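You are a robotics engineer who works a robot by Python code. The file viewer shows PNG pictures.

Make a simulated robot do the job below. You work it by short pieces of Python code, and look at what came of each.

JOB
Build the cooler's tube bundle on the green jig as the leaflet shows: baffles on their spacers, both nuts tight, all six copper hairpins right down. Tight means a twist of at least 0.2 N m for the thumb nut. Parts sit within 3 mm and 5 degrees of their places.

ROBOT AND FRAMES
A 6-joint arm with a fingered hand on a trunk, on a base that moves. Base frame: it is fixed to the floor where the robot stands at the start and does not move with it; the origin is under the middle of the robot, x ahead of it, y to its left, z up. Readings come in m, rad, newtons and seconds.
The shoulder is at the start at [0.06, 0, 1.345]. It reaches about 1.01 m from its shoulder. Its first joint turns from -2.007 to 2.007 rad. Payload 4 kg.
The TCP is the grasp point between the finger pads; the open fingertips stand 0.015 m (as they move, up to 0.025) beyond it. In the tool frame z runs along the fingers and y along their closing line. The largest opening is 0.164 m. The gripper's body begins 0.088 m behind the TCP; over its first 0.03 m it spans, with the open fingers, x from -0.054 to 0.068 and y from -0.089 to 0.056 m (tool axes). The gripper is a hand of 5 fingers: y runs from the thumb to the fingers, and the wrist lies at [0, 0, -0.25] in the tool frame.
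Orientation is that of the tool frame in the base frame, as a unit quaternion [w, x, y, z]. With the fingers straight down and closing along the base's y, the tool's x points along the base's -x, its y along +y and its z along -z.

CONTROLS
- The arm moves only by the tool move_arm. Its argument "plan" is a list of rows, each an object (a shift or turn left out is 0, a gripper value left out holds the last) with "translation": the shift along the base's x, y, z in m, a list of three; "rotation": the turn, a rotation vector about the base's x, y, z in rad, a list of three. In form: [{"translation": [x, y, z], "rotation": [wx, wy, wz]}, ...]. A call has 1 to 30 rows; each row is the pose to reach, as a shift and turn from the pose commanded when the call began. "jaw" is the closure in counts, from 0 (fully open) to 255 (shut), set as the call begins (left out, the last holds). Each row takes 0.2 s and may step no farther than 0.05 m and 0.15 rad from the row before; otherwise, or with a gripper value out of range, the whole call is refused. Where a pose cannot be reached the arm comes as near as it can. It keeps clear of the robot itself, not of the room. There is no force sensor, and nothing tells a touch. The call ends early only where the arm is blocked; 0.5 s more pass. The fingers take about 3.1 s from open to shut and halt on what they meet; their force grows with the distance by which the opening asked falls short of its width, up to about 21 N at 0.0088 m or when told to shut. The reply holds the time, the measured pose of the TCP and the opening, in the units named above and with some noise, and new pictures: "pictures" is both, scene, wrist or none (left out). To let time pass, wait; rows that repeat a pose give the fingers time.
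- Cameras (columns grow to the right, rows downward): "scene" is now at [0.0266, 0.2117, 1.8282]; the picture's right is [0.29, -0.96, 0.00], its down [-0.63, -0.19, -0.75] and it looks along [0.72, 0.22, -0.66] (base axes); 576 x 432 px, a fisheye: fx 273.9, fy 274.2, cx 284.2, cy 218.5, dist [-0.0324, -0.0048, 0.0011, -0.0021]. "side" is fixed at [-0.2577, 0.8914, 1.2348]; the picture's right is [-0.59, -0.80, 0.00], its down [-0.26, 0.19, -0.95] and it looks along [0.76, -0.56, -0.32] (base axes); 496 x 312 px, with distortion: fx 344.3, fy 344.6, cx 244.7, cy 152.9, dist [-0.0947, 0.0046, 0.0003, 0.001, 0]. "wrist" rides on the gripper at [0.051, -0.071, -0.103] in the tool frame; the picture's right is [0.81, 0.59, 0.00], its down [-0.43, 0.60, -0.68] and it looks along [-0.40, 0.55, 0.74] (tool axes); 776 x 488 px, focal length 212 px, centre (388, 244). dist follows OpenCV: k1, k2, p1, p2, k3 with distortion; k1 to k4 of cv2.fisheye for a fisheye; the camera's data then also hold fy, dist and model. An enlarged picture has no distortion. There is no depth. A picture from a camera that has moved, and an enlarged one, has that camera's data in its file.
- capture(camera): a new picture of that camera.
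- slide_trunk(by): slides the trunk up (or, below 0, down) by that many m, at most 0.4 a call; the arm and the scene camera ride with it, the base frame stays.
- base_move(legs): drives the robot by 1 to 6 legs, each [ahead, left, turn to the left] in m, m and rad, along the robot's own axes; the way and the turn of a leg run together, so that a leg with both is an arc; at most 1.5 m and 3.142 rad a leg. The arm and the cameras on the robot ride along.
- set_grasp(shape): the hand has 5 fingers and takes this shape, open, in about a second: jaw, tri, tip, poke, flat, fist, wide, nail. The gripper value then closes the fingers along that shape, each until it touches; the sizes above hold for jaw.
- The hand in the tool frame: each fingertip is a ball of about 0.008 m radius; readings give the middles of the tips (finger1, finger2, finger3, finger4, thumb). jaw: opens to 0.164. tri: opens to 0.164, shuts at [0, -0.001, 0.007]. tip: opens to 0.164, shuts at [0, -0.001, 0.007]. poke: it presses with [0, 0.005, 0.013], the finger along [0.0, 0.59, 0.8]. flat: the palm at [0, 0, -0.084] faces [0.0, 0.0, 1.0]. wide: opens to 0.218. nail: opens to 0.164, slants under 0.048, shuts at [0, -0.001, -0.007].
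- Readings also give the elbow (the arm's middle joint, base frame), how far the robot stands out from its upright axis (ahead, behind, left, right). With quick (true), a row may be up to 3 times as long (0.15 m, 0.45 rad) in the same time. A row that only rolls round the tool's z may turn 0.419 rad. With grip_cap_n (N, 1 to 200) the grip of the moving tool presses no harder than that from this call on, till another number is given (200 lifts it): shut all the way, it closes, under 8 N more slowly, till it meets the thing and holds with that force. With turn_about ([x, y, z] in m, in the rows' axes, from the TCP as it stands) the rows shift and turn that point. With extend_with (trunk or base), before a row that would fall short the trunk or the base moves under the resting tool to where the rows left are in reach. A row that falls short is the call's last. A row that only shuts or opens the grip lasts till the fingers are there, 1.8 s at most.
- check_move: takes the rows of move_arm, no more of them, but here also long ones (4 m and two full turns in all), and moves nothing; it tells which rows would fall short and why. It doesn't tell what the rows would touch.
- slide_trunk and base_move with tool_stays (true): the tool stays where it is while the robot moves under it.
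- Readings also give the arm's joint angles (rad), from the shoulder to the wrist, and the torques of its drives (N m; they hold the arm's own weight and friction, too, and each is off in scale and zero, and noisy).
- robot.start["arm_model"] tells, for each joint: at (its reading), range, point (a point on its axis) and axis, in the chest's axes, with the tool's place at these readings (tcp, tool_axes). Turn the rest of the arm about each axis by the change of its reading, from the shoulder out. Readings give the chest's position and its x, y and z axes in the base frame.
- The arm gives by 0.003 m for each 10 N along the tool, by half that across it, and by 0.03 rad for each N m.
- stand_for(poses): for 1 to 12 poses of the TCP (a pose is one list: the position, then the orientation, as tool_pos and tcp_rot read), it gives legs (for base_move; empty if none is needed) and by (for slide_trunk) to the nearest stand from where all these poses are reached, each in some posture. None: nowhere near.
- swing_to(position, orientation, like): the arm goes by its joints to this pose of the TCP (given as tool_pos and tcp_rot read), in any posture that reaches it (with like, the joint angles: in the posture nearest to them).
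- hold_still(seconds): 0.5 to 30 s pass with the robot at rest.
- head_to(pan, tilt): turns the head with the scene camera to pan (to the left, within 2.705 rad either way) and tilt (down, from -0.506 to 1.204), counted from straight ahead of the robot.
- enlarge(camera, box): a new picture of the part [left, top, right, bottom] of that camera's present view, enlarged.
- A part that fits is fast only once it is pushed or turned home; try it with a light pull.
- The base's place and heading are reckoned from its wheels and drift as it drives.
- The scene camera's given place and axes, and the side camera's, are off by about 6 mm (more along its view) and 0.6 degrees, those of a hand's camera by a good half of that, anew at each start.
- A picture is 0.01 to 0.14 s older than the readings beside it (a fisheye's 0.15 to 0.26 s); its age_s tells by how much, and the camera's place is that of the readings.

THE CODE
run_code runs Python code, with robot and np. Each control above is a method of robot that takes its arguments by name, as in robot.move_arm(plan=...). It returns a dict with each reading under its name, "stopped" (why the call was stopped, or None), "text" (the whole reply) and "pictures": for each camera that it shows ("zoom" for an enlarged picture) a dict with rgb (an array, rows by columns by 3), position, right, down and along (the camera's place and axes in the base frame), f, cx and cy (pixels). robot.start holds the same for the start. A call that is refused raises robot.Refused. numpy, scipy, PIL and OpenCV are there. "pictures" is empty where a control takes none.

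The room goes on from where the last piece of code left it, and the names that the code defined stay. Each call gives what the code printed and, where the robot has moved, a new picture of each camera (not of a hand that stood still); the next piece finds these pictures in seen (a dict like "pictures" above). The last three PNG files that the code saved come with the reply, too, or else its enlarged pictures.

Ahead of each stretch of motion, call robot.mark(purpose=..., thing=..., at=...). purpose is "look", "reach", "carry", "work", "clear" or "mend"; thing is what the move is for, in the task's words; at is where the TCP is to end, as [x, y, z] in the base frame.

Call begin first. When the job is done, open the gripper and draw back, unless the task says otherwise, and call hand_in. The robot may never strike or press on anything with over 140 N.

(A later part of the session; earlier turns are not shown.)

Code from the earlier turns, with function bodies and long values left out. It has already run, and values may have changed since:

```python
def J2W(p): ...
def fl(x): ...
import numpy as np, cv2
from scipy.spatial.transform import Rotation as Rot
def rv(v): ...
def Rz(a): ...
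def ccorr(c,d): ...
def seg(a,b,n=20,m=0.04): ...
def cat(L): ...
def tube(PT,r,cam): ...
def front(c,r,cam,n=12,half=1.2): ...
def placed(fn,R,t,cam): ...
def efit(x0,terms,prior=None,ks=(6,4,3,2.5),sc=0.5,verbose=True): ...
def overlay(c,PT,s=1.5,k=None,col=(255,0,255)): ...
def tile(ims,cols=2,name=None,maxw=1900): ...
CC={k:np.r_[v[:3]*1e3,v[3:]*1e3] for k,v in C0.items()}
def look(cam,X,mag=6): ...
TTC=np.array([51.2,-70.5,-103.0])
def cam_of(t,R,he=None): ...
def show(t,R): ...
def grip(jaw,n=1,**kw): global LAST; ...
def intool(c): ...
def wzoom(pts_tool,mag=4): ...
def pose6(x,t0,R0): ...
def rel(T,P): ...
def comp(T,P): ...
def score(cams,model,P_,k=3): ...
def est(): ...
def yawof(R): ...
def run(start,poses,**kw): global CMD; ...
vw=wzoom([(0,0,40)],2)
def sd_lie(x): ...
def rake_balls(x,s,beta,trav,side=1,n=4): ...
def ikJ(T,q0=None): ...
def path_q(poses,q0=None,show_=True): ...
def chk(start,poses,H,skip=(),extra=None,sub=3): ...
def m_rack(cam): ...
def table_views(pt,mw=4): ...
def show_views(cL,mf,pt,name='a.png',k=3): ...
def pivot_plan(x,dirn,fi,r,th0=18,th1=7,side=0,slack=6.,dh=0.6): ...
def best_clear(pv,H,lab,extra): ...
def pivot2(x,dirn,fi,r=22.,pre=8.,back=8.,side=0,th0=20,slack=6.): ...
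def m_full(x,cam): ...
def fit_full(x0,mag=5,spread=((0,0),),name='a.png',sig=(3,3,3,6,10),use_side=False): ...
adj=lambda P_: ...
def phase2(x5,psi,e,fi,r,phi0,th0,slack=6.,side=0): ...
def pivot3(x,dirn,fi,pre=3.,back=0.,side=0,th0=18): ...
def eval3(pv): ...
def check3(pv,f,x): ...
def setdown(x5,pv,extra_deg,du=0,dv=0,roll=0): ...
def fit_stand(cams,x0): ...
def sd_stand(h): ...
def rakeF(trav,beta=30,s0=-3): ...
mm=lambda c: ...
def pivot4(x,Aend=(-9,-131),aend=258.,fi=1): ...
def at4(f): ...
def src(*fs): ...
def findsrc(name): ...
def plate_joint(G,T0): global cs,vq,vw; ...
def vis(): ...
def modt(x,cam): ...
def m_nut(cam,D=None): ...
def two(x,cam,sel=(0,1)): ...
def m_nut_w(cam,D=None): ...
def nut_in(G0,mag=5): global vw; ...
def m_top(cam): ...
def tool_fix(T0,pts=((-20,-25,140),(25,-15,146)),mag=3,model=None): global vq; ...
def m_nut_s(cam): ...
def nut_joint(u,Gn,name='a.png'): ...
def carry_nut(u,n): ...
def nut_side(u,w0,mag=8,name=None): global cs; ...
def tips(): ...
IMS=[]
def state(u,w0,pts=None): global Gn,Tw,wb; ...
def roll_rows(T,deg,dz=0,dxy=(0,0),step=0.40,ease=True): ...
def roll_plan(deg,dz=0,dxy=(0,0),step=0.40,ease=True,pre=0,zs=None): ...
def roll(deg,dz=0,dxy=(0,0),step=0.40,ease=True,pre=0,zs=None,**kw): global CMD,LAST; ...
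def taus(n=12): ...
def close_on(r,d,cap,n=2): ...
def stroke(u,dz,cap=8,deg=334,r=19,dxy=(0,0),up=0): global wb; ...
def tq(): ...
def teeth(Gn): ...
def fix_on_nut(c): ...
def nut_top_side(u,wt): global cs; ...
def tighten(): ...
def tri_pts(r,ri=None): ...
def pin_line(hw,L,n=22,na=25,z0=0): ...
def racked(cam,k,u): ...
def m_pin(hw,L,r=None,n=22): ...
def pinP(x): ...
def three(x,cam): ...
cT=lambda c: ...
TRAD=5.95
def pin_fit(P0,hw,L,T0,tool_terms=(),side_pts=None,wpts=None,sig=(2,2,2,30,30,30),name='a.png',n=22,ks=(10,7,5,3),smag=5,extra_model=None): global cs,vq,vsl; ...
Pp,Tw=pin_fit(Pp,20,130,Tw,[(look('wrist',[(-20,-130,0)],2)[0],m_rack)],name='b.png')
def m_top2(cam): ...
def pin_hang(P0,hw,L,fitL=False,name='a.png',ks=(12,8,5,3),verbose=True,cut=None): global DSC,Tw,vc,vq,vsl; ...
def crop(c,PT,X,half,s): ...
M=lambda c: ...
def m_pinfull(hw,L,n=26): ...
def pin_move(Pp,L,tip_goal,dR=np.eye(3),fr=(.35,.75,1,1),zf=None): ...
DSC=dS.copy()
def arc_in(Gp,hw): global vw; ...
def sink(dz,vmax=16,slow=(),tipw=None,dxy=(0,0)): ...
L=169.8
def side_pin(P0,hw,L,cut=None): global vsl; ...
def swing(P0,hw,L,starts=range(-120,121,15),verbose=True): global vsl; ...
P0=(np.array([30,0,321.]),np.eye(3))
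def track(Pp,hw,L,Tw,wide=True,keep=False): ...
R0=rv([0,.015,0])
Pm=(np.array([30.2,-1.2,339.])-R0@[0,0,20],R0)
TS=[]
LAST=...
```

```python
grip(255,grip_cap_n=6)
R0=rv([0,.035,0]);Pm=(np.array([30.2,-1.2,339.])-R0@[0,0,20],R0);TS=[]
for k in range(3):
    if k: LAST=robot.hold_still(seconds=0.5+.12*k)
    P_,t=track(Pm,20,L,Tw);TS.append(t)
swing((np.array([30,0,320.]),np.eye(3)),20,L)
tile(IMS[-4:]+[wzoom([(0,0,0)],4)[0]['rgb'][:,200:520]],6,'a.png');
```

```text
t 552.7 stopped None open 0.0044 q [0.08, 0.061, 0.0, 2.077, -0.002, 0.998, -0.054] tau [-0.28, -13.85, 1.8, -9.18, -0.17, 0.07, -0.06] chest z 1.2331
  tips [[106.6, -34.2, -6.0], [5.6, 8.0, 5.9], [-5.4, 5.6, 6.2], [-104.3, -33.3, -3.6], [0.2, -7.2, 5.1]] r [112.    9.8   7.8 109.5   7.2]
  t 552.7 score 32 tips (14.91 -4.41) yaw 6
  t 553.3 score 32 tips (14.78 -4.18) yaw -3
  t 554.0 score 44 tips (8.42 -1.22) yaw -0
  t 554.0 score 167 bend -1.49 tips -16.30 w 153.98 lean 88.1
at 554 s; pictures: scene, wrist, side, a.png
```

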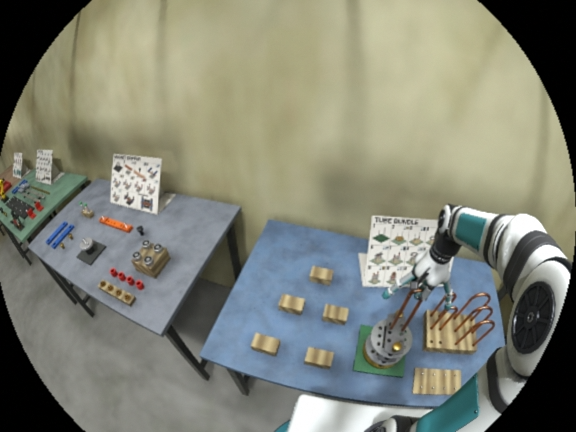

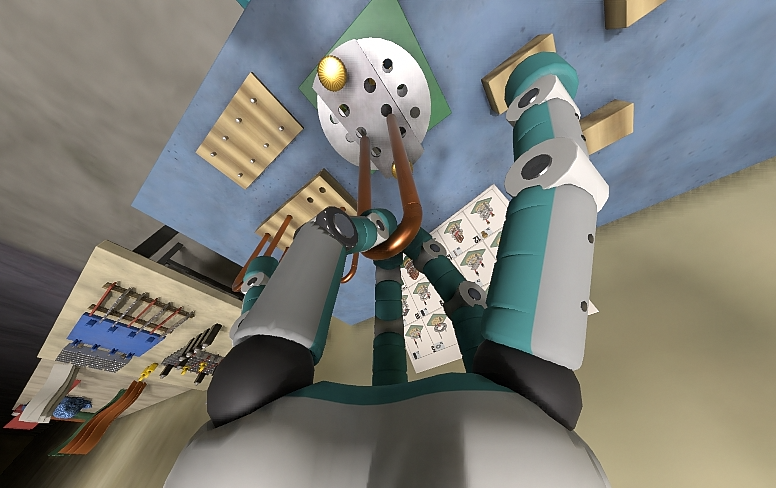

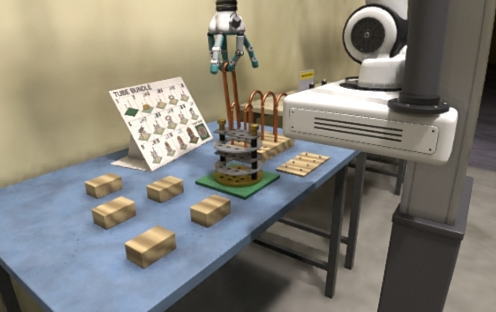

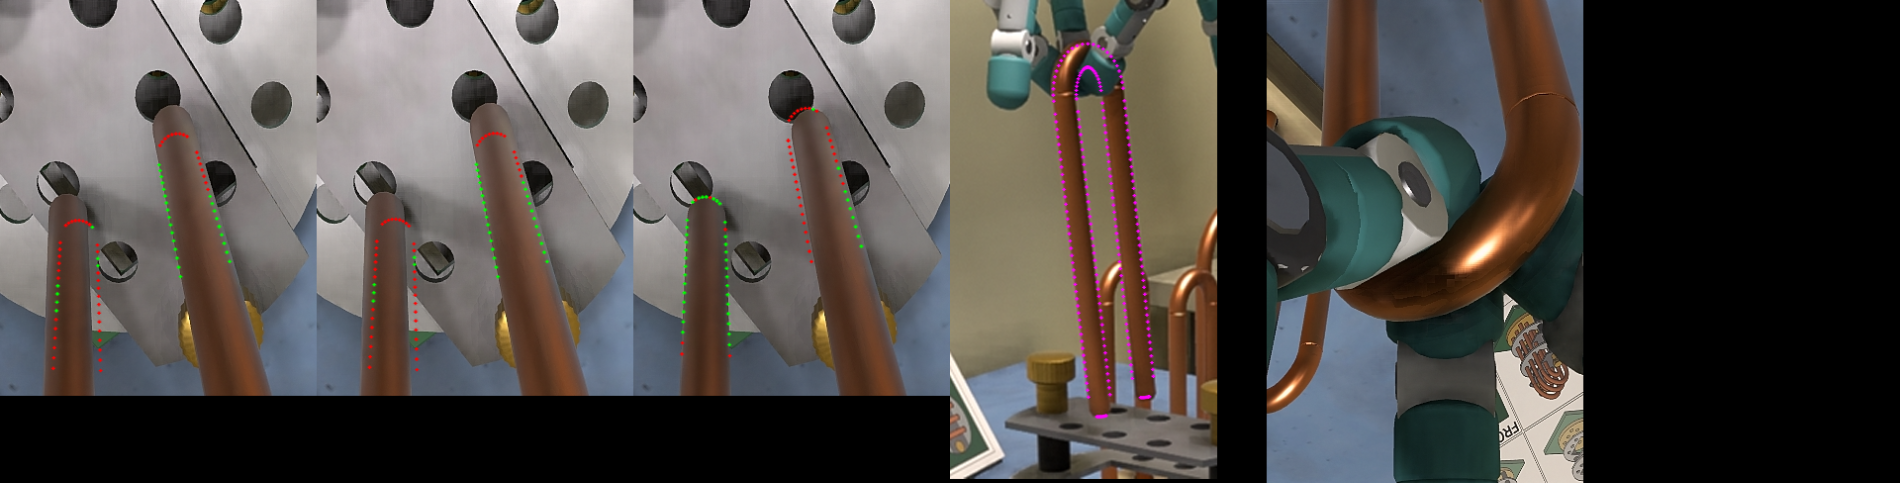

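```python
R0=rv([0,.108,0]);Pm=(np.array([30.2,-1.2,343.])-R0@[0,0,20],R0)
Pp,L_,tp=pin_hang(Pm,20,L,ks=(12,8,5,3));TS=[]
for k in range(2):
    LAST=robot.hold_still(seconds=0.5+.3*k);P_,t=track(Pp,20,L,Tw,wide=False);TS.append(t)
tile(IMS[-2:],6,'b.png');
```

```text
fit: [(55, 68, 0.48), (74, 78, 0.48), (75, 87, 0.26), (95, 114, 0.29), (110, 145, 0.63), (265, 272, 0.26), (130, 163, 0.59), (249, 276, 0.34), (136, 138, 0.24)]
  tool [ 32.14  -1.2  338.49] yaw -91.19 tilt(mrad) [6.3 2.4] minus est [ 1.14 -2.7  -0.01] head [-0.2  0.   0.2 -0.1  0.1 -0.3]
  pin [ 29.34  -1.37 324.79] yaw(mrad) -26.8 tilt(mrad) [ 12.  127.5] L 169.80 [0.08 0.08 0.08 0.47 0.49 1.43 0.02]
  tips [[8.29, 20.65, 156.55], [7.19, -19.33, 156.21]] apex in tool [-0.38 -0.27 -6.13]
  t 554.5 score 73 tips (7.37 0.47) yaw -27
  t 555.4 score 70 tips (8.05 0.44) yaw -27
at 555 s; pictures: scene, wrist, side, a.png, b.png
```

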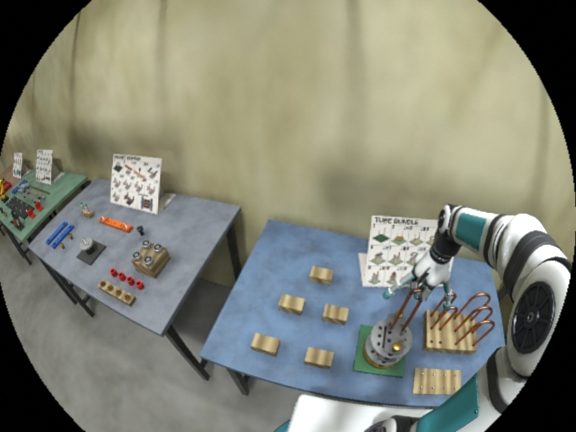

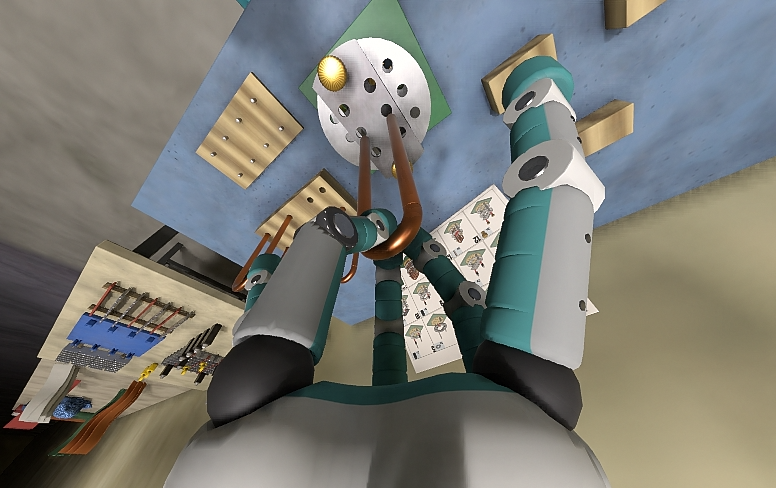

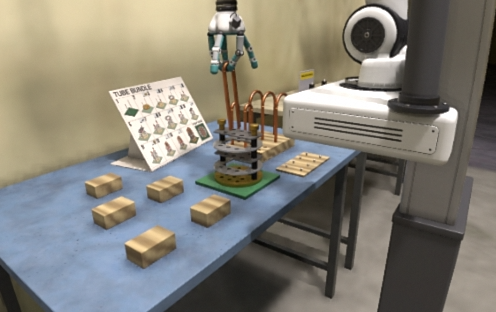

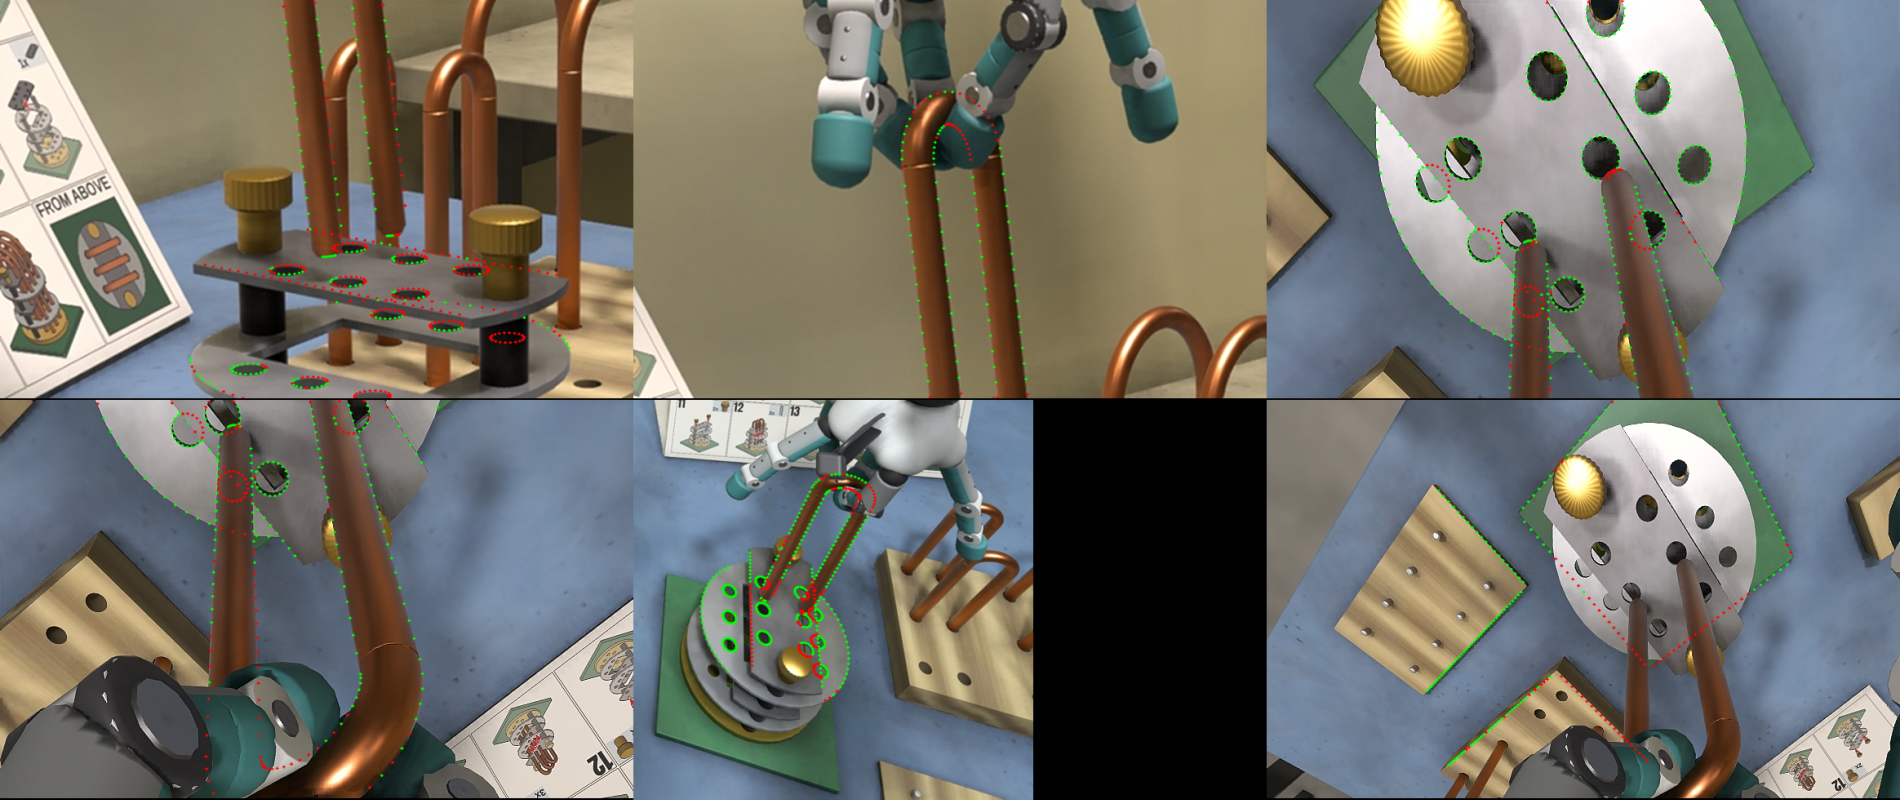

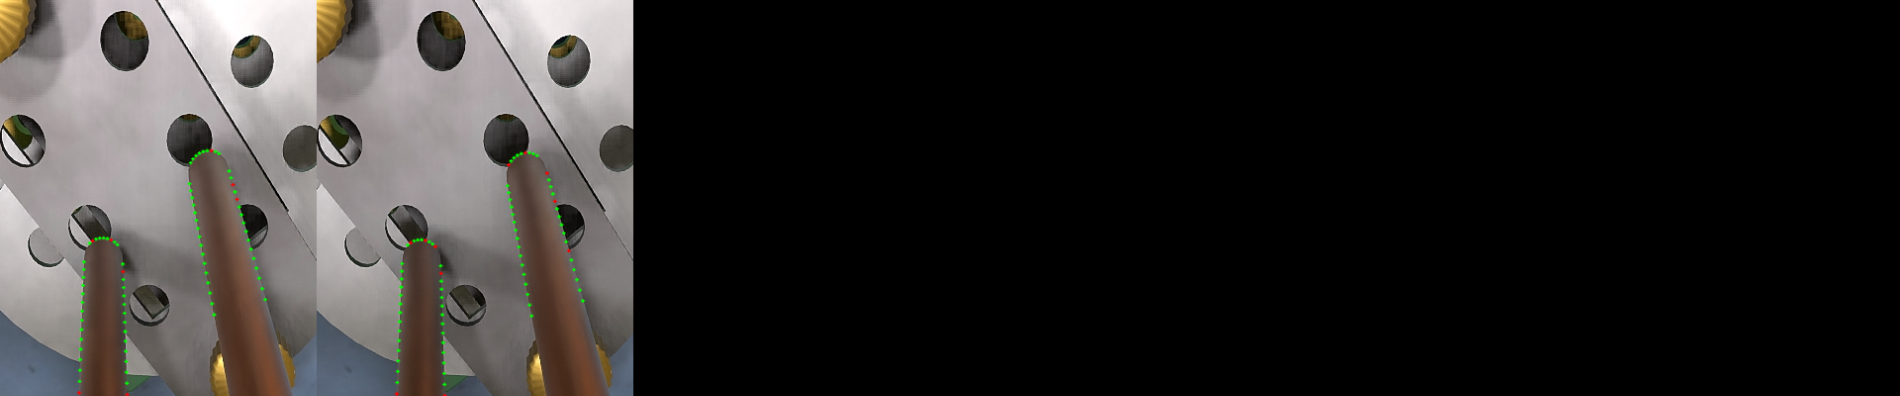

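```python
def about_apex(Pp,hw,goal,r,n=9):
    T=est();ax=Pp[0]+Pp[1]@[0,0,hw];d=np.array(goal,float)-ax;r=np.array(r,float)
    ss=[(lambda s:s-np.sin(2*np.pi*s)/(2*np.pi))((i+1)/n) for i in range(n)]
    run(T,[(ax+d*a+rv(r*a)@(T[0]-ax),rv(r*a)@T[1]) for a in ss]);assert LAST['stopped'] is None
    R=rv(r)@Pp[1];return np.array(goal,float)-R@[0,0,hw],R
P1=about_apex(Pp,20,(30.2,-0.5,341.3),(-.008,-.125,.026),n=10)
Pq=swing((P1[0],np.eye(3)),20,L,starts=(-40,60))
ln=Rot.from_matrix(Pq[1]).as_rotvec()[1]/.81/.81
ax=P1[0]+P1[1]@[0,0,20];R0=rv([0,ln,0])
Pp,L_,tp=pin_hang((ax-R0@[0,0,20],R0),20,L,ks=(10,7,5,3));TS=[]
for k in range(2):
    LAST=robot.hold_still(seconds=0.5+.3*k);P_,t=track(Pp,20,L,Tw,wide=False);TS.append(t)
tile(IMS[-2:],6,'b.png');
```

```text
t 557.4 stopped None open 0.0043 q [0.079, -0.01, 0.0, 2.176, 0.003, 0.85, -0.087] tau [-0.62, -12.75, 1.57, -9.05, -0.12, -0.21, -0.03] chest z 1.2331
  now [ 31.38   3.01 332.8 ] yaw -89.54 tilt(mrad) [  -6.1 -125.9]
  aim [ 30.01   2.55 335.09] yaw -89.51 tilt(mrad) [  -6.4 -125.1] | now-cmd [ 1.6  -0.57 -2.04] [-4.7  0.1 -1.2]
  t 557.4 score 165 bend -0.62 tips -11.09 w 151.90 lean 60.6
 fit: [(62, 74, 0.51), (76, 77, 0.51), (64, 73, 0.22), (88, 101, 0.37), (81, 116, 0.62), (236, 254, 0.2), (96, 159, 0.62), (247, 277, 0.33), (135, 139, 0.24)]
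  tool [ 31.36   0.01 334.4 ] yaw -89.43 tilt(mrad) [   2.6 -117.9] minus est [ 1.35 -2.54 -0.68] head [-1.1 -0.8  1.2 -1.4  1.  -0.7]
  pin [ 28.96  -0.33 320.97] yaw(mrad) -0.7 tilt(mrad) [ 8.8 86.3] L 169.81 [0.08 0.08 0.07 0.45 0.52 1.48 0.02]
  tips [[14.35, 21.17, 151.98], [14.3, -18.83, 151.63]] apex in tool [-0.5   0.09 -6.54]
  t 557.9 score 73 tips (14.17 1.16) yaw 2
  t 558.7 score 69 tips (15.94 0.85) yaw 3
at 559 s; pictures: scene, wrist, side, a.png, b.png
```

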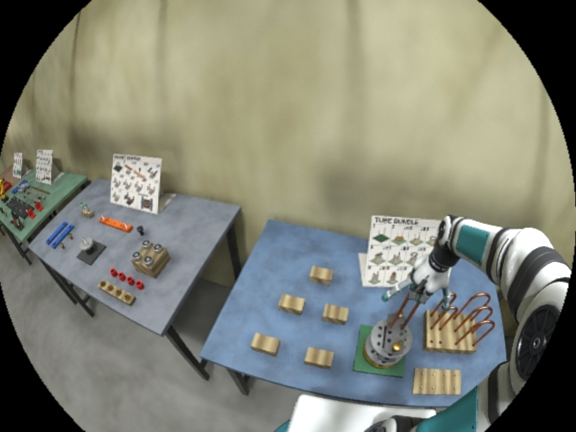

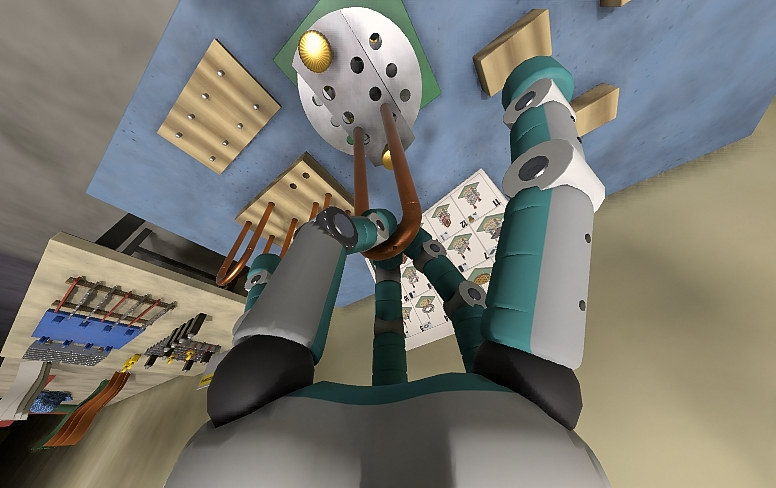

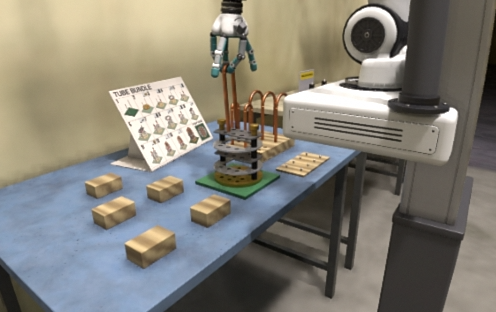

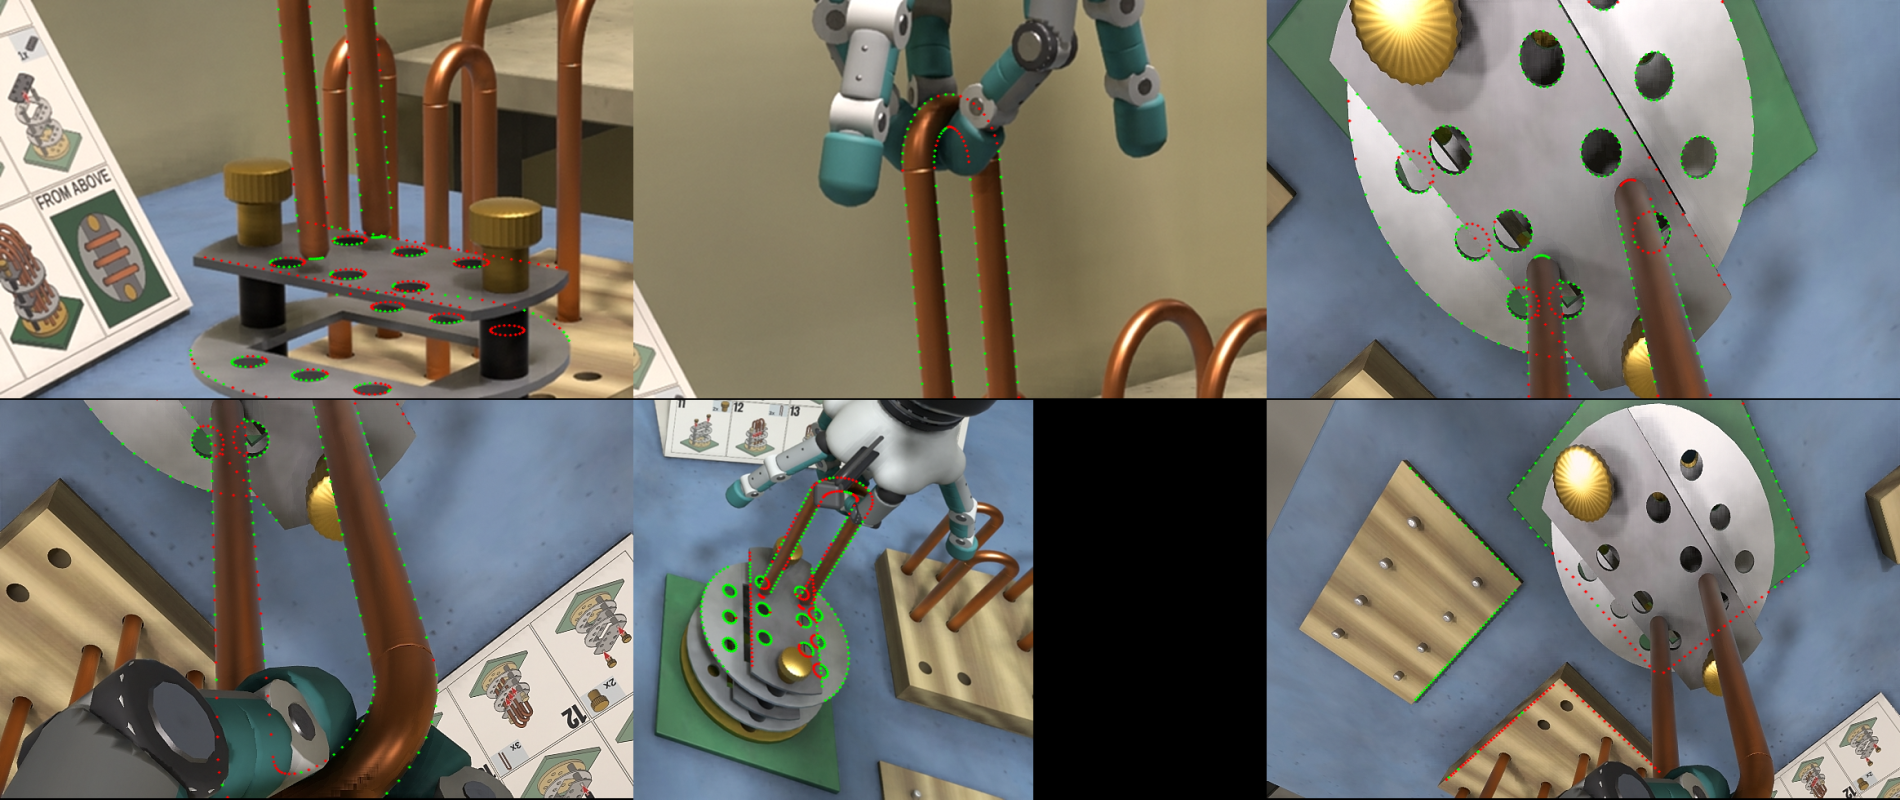

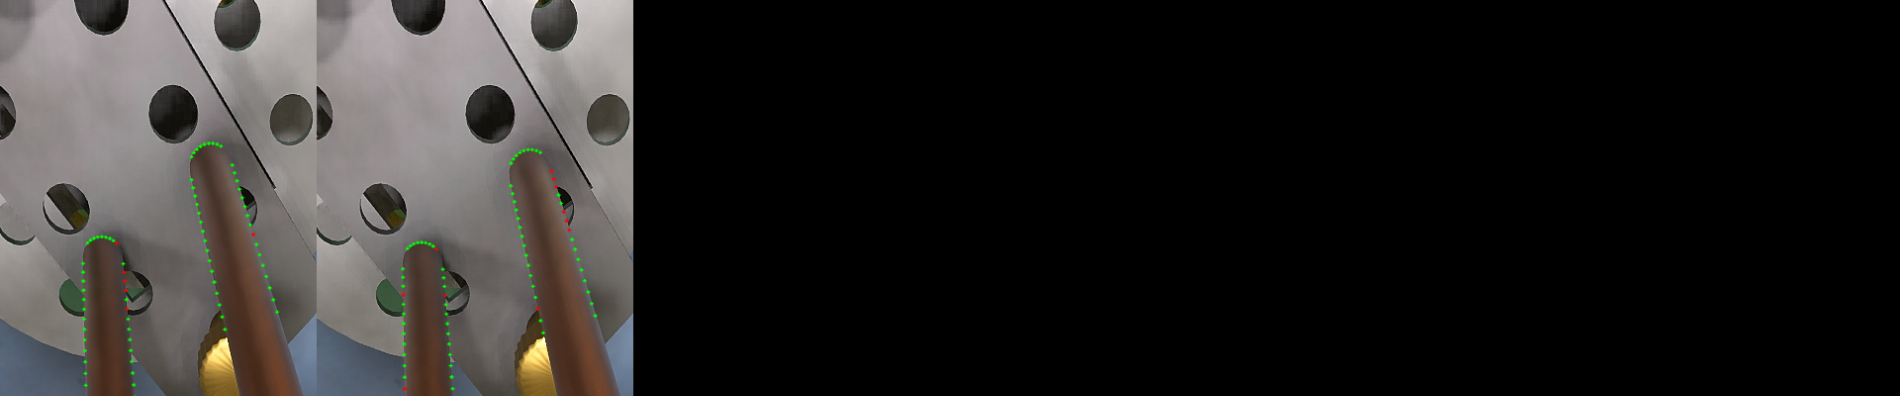

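```python
def glide(d,n=8):
    T=est();ss=[(lambda s:s-np.sin(2*np.pi*s)/(2*np.pi))((i+1)/n) for i in range(n)];run(T,[(T[0]+np.array(d,float)*a,T[1]) for a in ss]);assert LAST['stopped'] is None
def retool(Tw,d):
    """the hand's pose over the stack after a small shift d"""
    T0=(Tw[0]+d,Tw[1]);v=look('wrist',[(T0[0][0]*.3,0,150)],4)[0]
    x,sd=efit(np.zeros(6),[((lambda x:dict(v,**cam_of(*pose6(x,*T0)))),lambda x,cam:m_top2(cam))],prior=lambda x:x/np.array([1,1,.7,2,2,2]),ks=(10,6,3),verbose=False);return pose6(x,*T0)
tm=np.mean([tp.mean(0)]+TS,0);d=np.array([30.0-tm[0],-0.3-tm[1],-1.5]);print(d)
glide(d,9);T1=retool(Tw,d);Pp=comp(T1,rel(Tw,Pp));Tw=T1;print(show(*Tw));TS=[]
for k in range(2):
    if k: LAST=robot.hold_still(seconds=0.9)
    P_,t=track(Pp,20,L,Tw,wide=False);TS.append(t)
vs=look('side',[(30,0,152)],10)
tile(IMS[-2:]+[cv2.resize(vs[0]['rgb'],None,fx=1.3,fy=1.3)],3,'b.png');print(TS)
```

```text
[15.187  -1.3576 -1.5   ]
t 560.7 stopped None open 0.0043 q [0.08, 0.028, 0.0, 2.135, 0.003, 0.853, -0.089] tau [0.1, -12.49, 1.82, -9.9, -0.12, -0.23, -0.1] chest z 1.2331
  now [ 43.98   1.43 332.19] yaw -89.50 tilt(mrad) [  -6.  -123.4]
  aim [ 45.2    1.19 333.58] yaw -89.51 tilt(mrad) [  -6.4 -125.1] | now-cmd [-0.98 -0.79 -1.15] [-4.6  2.7 -0.4]
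[ 45.01  -1.47 333.19] yaw -89.42 tilt(mrad) [   5.4 -119.2]
  t 560.7 score 63 tips (30.99 0.64) yaw 5
  t 561.6 score 69 tips (29.83 -0.31) yaw 1
[array([ 30.9925,   0.6434, 150.3775]), array([ 29.8309,  -0.3054, 150.4519])]
at 562 s; pictures: scene, wrist, side, b.png
```

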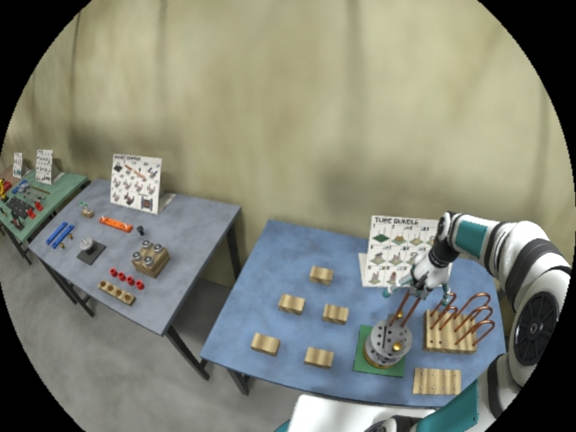

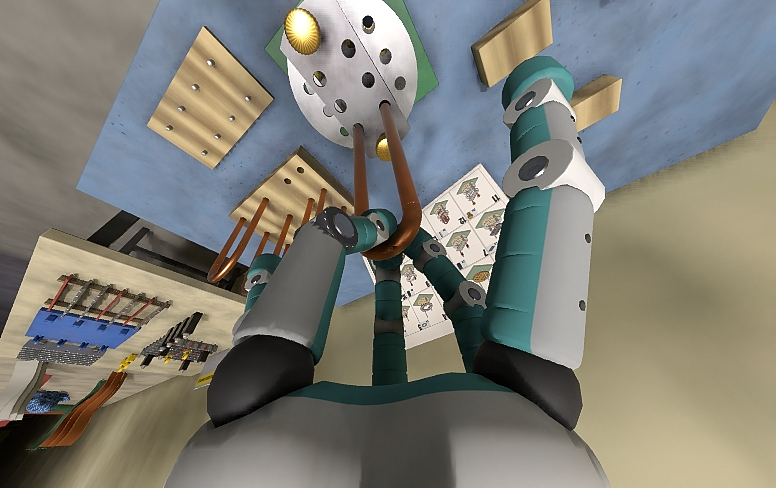

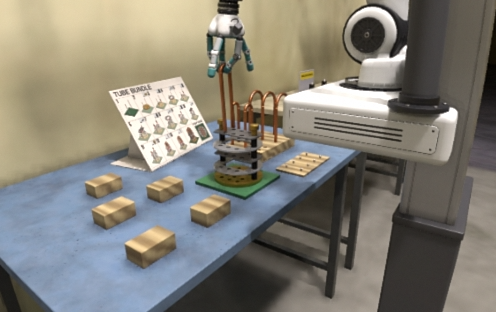

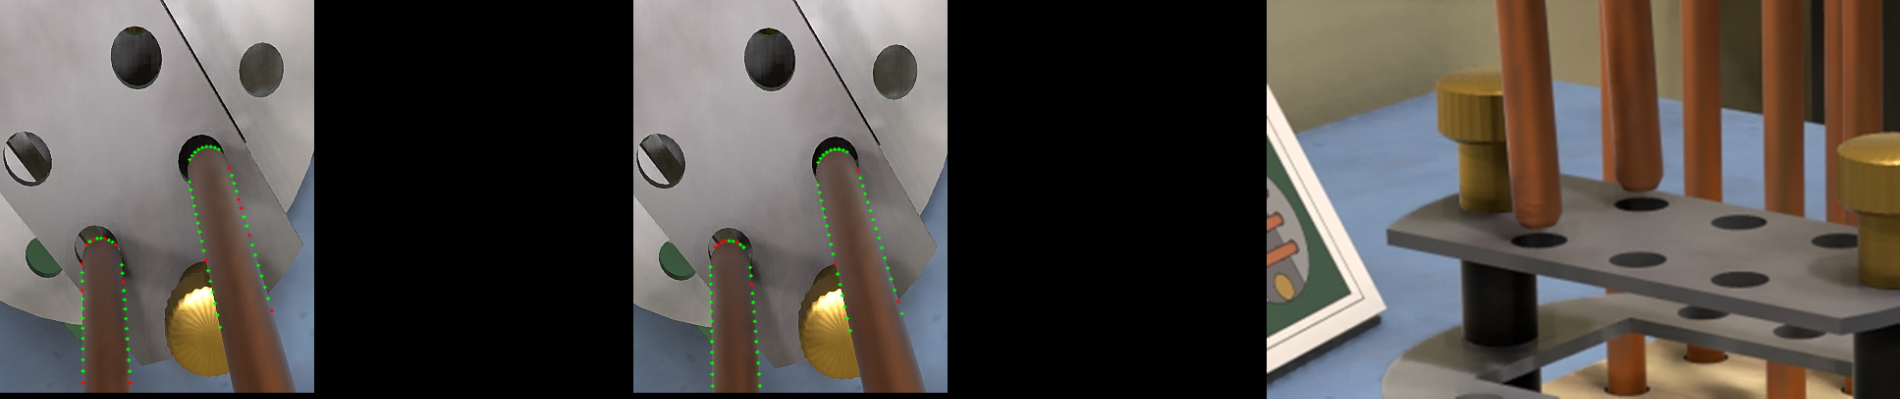

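```python
def arc_only(hw,n=31):
    a=np.linspace(.02,np.pi*.62,n);line=(np.c_[0*a,hw*np.cos(a),hw*np.sin(a)],np.c_[0*a,-np.sin(a),np.cos(a)]);return lambda cam:tube(line,TRAD,cam)
def ride(Gp,hw):
    """how far the bend has ridden up in the hand since Gp was measured (mm)"""
    global vw
    vw=wzoom([Gp[0]+Gp[1]@[0,0,hw*.8+3]],3.5 if hw<30 else 2.8);c=intool(vw[0]);m=arc_only(hw);res=[]
    ax=Gp[0]+Gp[1]@[0,0,hw]
    for dz in np.arange(-2,16,1.5):
        def ps(x): R=rv([x[3]*1e-3,0,0])@Gp[1];return ax+(x[0],x[1],-x[2])-R@[0,0,hw],R
        x,sd=efit([0,0,dz,0],[((lambda x:c),lambda x,cam:placed(m,*ps(x)[::-1],cam))],prior=lambda x:(x-[0,0,dz,0])/np.array([.5,.5,2,60]),ks=(8,5,3),verbose=False);res.append((score([c],m,ps(x)),-abs(x[2]),x,ps(x)))
    s,_,x,g=max(res,key=lambda r:r[:2]);print('  ride',np.round(x,1),'score',s,[r[0] for r in res]);IMS.append(overlay(c,placed(m,g[1],g[0],TTC),1,k=3));return x[2],s
Gp=rel(Tw,P_);ride(Gp,20)
T=est();run(T,[(T[0]+(-.3-.06*z,-.3,-z),T[1]) for z in (1.5,3.5,6,9,12,14)])
rz,s=ride(Gp,20);vs=look('side',[(30,0,140)],10)
tile(IMS[-2:]+[cv2.resize(vs[0]['rgb'],None,fx=1.55,fy=1.55)],3,'b.png');
```

```text
ride [ 0.  -0.   0.2  3.8] score 50 [np.int64(50), np.int64(50), np.int64(50), np.int64(49), np.int64(20), np.int64(25), np.int64(16), np.int64(12), np.int64(15), np.int64(7), np.int64(13), np.int64(9)]
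t 563.3 stopped None open 0.0 q [0.079, 0.045, 0.0, 2.154, 0.003, 0.819, -0.087] tau [-0.54, -12.37, 1.81, -8.56, -0.28, -0.19, -0.02] chest z 1.2331
  now [ 42.42   2.38 317.86] yaw -89.57 tilt(mrad) [  -6.5 -122.8]
  aim [ 44.06   0.92 319.59] yaw -89.51 tilt(mrad) [  -6.4 -125.1] | now-cmd [-1.4   0.46 -1.48] [-4.9  3.3 -1.7]
  ride [ -0.1  -0.6   3.4 -66.9] score 14 [np.int64(8), np.int64(12), np.int64(13), np.int64(13), np.int64(14), np.int64(10), np.int64(12), np.int64(8), np.int64(5), np.int64(5), np.int64(7), np.int64(9)]
at 563 s; pictures: scene, wrist, side, b.png
```

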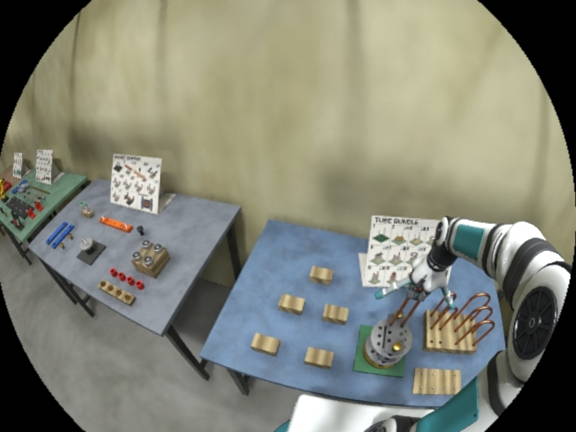

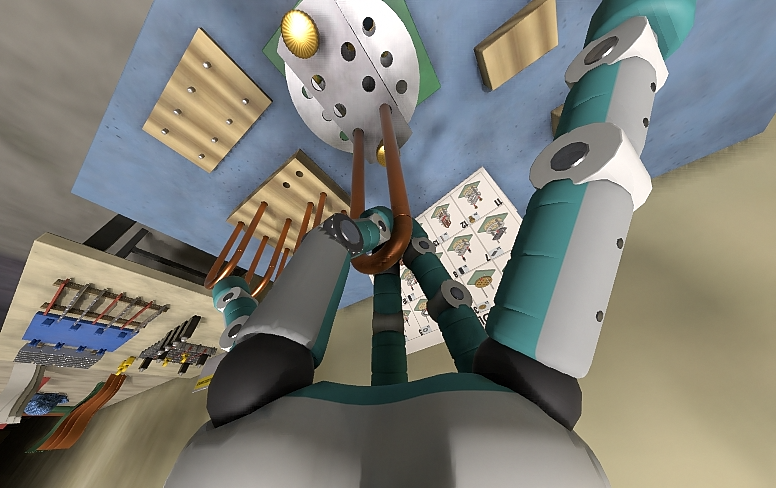

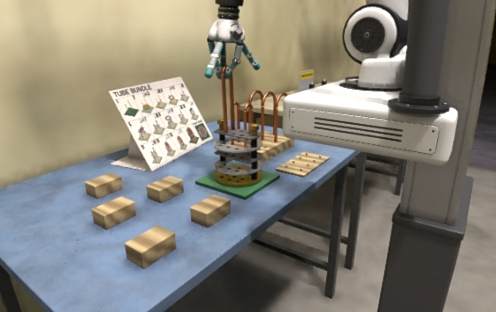

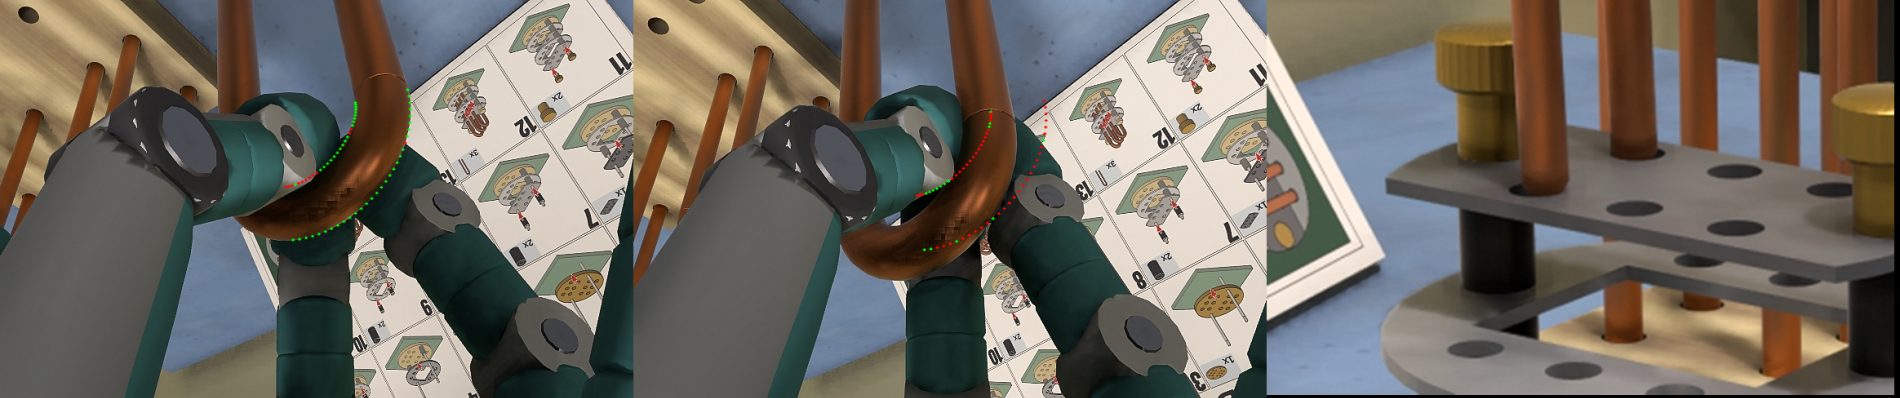

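```python
print(np.round(np.array(LAST['fingertips'])*1e3,1).tolist())
R0=rv([.04,.05,.08]);P0=(np.array([29,0,145.])+R0@[0,0,L],R0)
Pp,L_,tp=pin_hang(P0,20,L,ks=(20,14,10,7,5,3))
v1=ccorr(look('side',[(30,0,148)],14)[0],CC['side']);v2=dict(look('wrist',[(30,0,147)],9)[0],**cam_of(*Tw));v3=ccorr(look('scene',[(30,0,150)],20)[0],DSC)
M=lambda c:cat([placed(m_pinfull(20,L),Pp[1],Pp[0],c['t']),m_top2(c['t'])])
tile([crop(v1,M(v1),(29,0,148),300,2.2),crop(v2,M(v2),(29,0,148),300,1.3),crop(v3,M(v3),(29,0,150),300,1.4)],3,'b.png');
```

```text
[[111.9, -36.1, -10.1], [6.4, 4.1, 9.0], [-6.4, 3.6, 11.7], [-110.8, -35.9, -8.8], [0.9, -6.8, 6.6]]
 fit: [(52, 73, 0.77), (73, 75, 0.42), (55, 70, 0.19), (69, 91, 0.3), (87, 123, 0.63), (216, 245, 0.29), (84, 152, 0.69), (249, 285, 0.38), (128, 131, 0.27)]
  tool [ 44.65  -0.85 320.24] yaw -89.46 tilt(mrad) [   1.6 -117.9] minus est [ 0.59 -1.77  0.66] head [ 0.8  0.6 -0.5  1.2 -0.5  0.7]
  pin [ 41.37  -7.68 314.76] yaw(mrad) 86.1 tilt(mrad) [46.3 74.2] L 169.80 [0.09 0.09 0.1  0.51 0.52 1.25 0.02]
  tips [[27.1, 20.08, 146.65], [30.47, -19.72, 144.55]] apex in tool [ -7.73  -0.16 -14.56]
at 563 s; pictures: a.png, b.png
```

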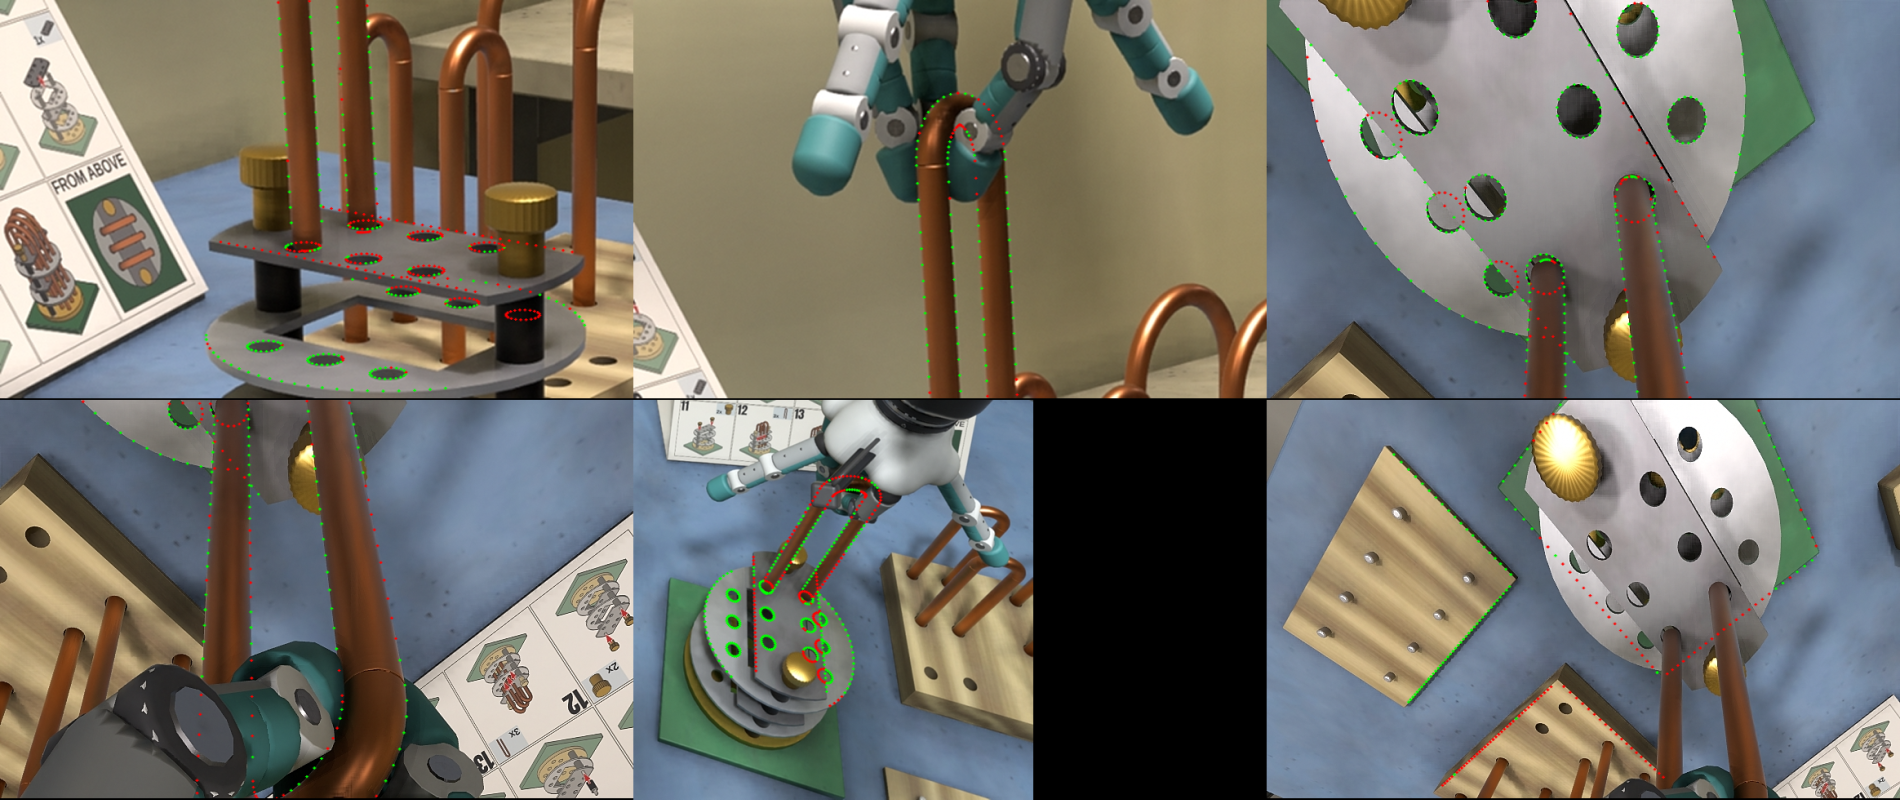

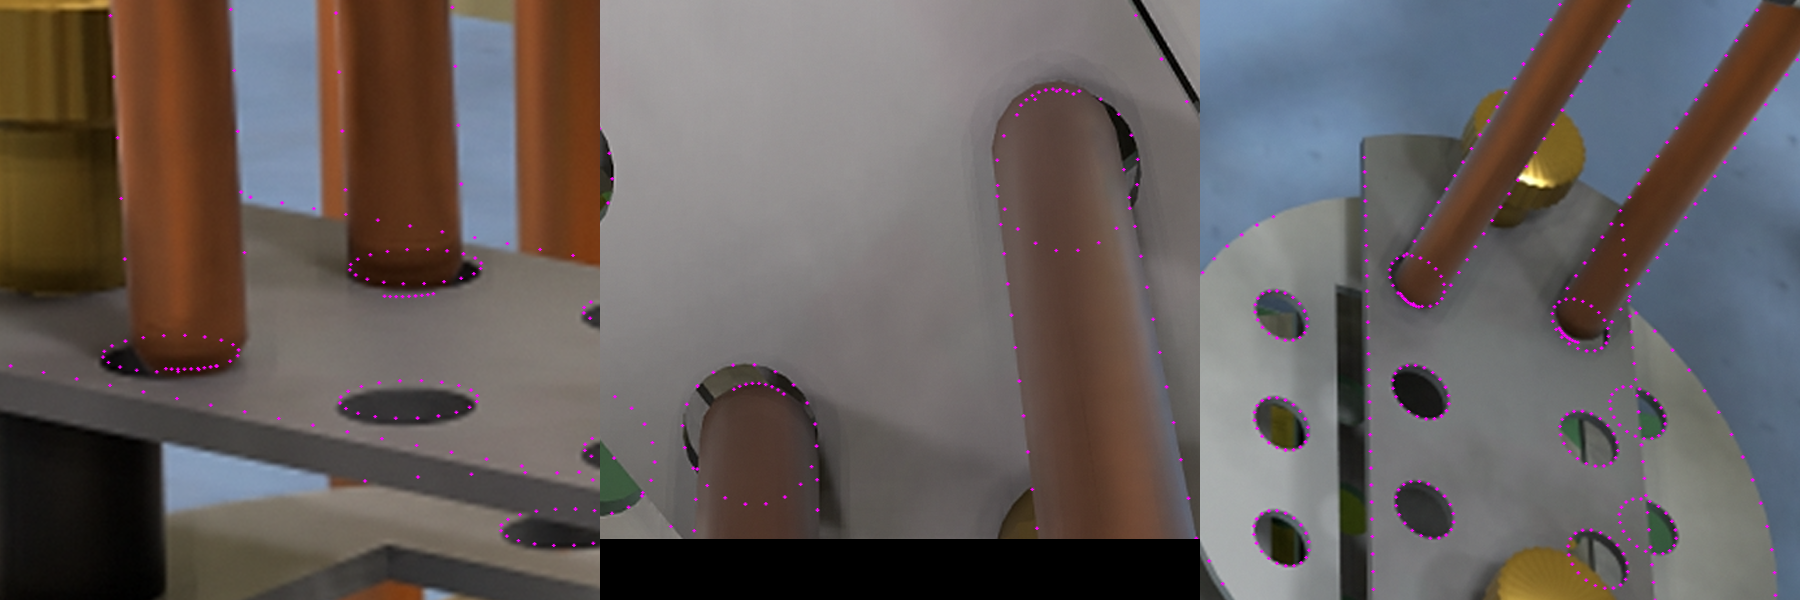

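```python
robot.mark(purpose='mend',thing='first narrow hairpin, near leg into its hole',at=fl(J2W((45,-16,327))))
T=est();run(T,[(T[0]+np.array(d),T[1]) for d in ((0,-1.5,.5),(.2,-4.5,1.8),(.5,-8.5,3.4),(.8,-12,4.8),(1,-14.3,6),(1,-15,6.7),(1,-15,7.2))])
print(np.round(np.array(LAST['fingertips'])*1e3,1).tolist())
R0=rv([.085,.075,.03]);P0=(np.array([29.5,0,145.])+R0@[0,0,L],R0)
Pp,L_,tp=pin_hang(P0,20,L,ks=(16,10,7,5,3))
def tipview(u,hw=20,w=148):
    v1=ccorr(look('side',[(u,0,w)],14 if hw<30 else 9)[0],CC['side']);v2=dict(look('wrist',[(u,0,w)],7 if hw<30 else 5)[0],**cam_of(*Tw));v3=ccorr(look('scene',[(u,0,w)],20 if hw<30 else 14)[0],DSC)
    M=lambda c:cat([placed(m_pinfull(hw,L),Pp[1],Pp[0],c['t']),m_top2(c['t'])])
    tile([crop(v1,M(v1),(u,0,w),300,2.0),crop(v2,M(v2),(u,0,w),300,1.4),crop(v3,M(v3),(u,0,w),300,1.3)],3,'b.png')
tipview(30)
```

```text
t 565.2 stopped None open 0.0 q [0.117, 0.044, 0.0, 2.136, 0.01, 0.838, -0.131] tau [-0.46, -13.57, 1.89, -9.31, -0.21, -0.15, 0.0] chest z 1.2331
  now [ 45.36 -14.24 326.45] yaw -89.53 tilt(mrad) [  -6.2 -125.2]
  aim [ 45.06 -14.08 326.79] yaw -89.51 tilt(mrad) [  -6.4 -125.1] | now-cmd [ 0.54 -1.16 -0.09] [-4.8  0.9 -0.9]
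[[105.1, -34.0, -4.0], [6.6, 5.7, 9.3], [-5.3, 3.4, 10.1], [-102.1, -33.4, -1.3], [0.9, -6.8, 6.6]]
 fit: [(31, 72, 1.13), (55, 84, 0.72), (44, 68, 0.72), (74, 108, 0.62), (96, 124, 0.78), (239, 243, 0.24), (81, 153, 0.71), (260, 287, 0.33), (122, 124, 0.26)]
  tool [ 46.4  -16.61 326.3 ] yaw -89.48 tilt(mrad) [   1.7 -118. ] minus est [ 1.28 -2.5  -0.51] head [-0.3 -0.4  0.2 -0.7  0.3 -0.3]
  pin [ 43.29 -20.18 314.1 ] yaw(mrad) -32.1 tilt(mrad) [122.   83.1] L 169.80 [0.1  0.1  0.09 0.61 0.61 1.61 0.02]
  tips [[29.97, 20.3, 148.52], [28.49, -19.38, 143.77]] apex in tool [-5.99 -0.6  -7.71]
at 565 s; pictures: scene, wrist, side, a.png, b.png
```

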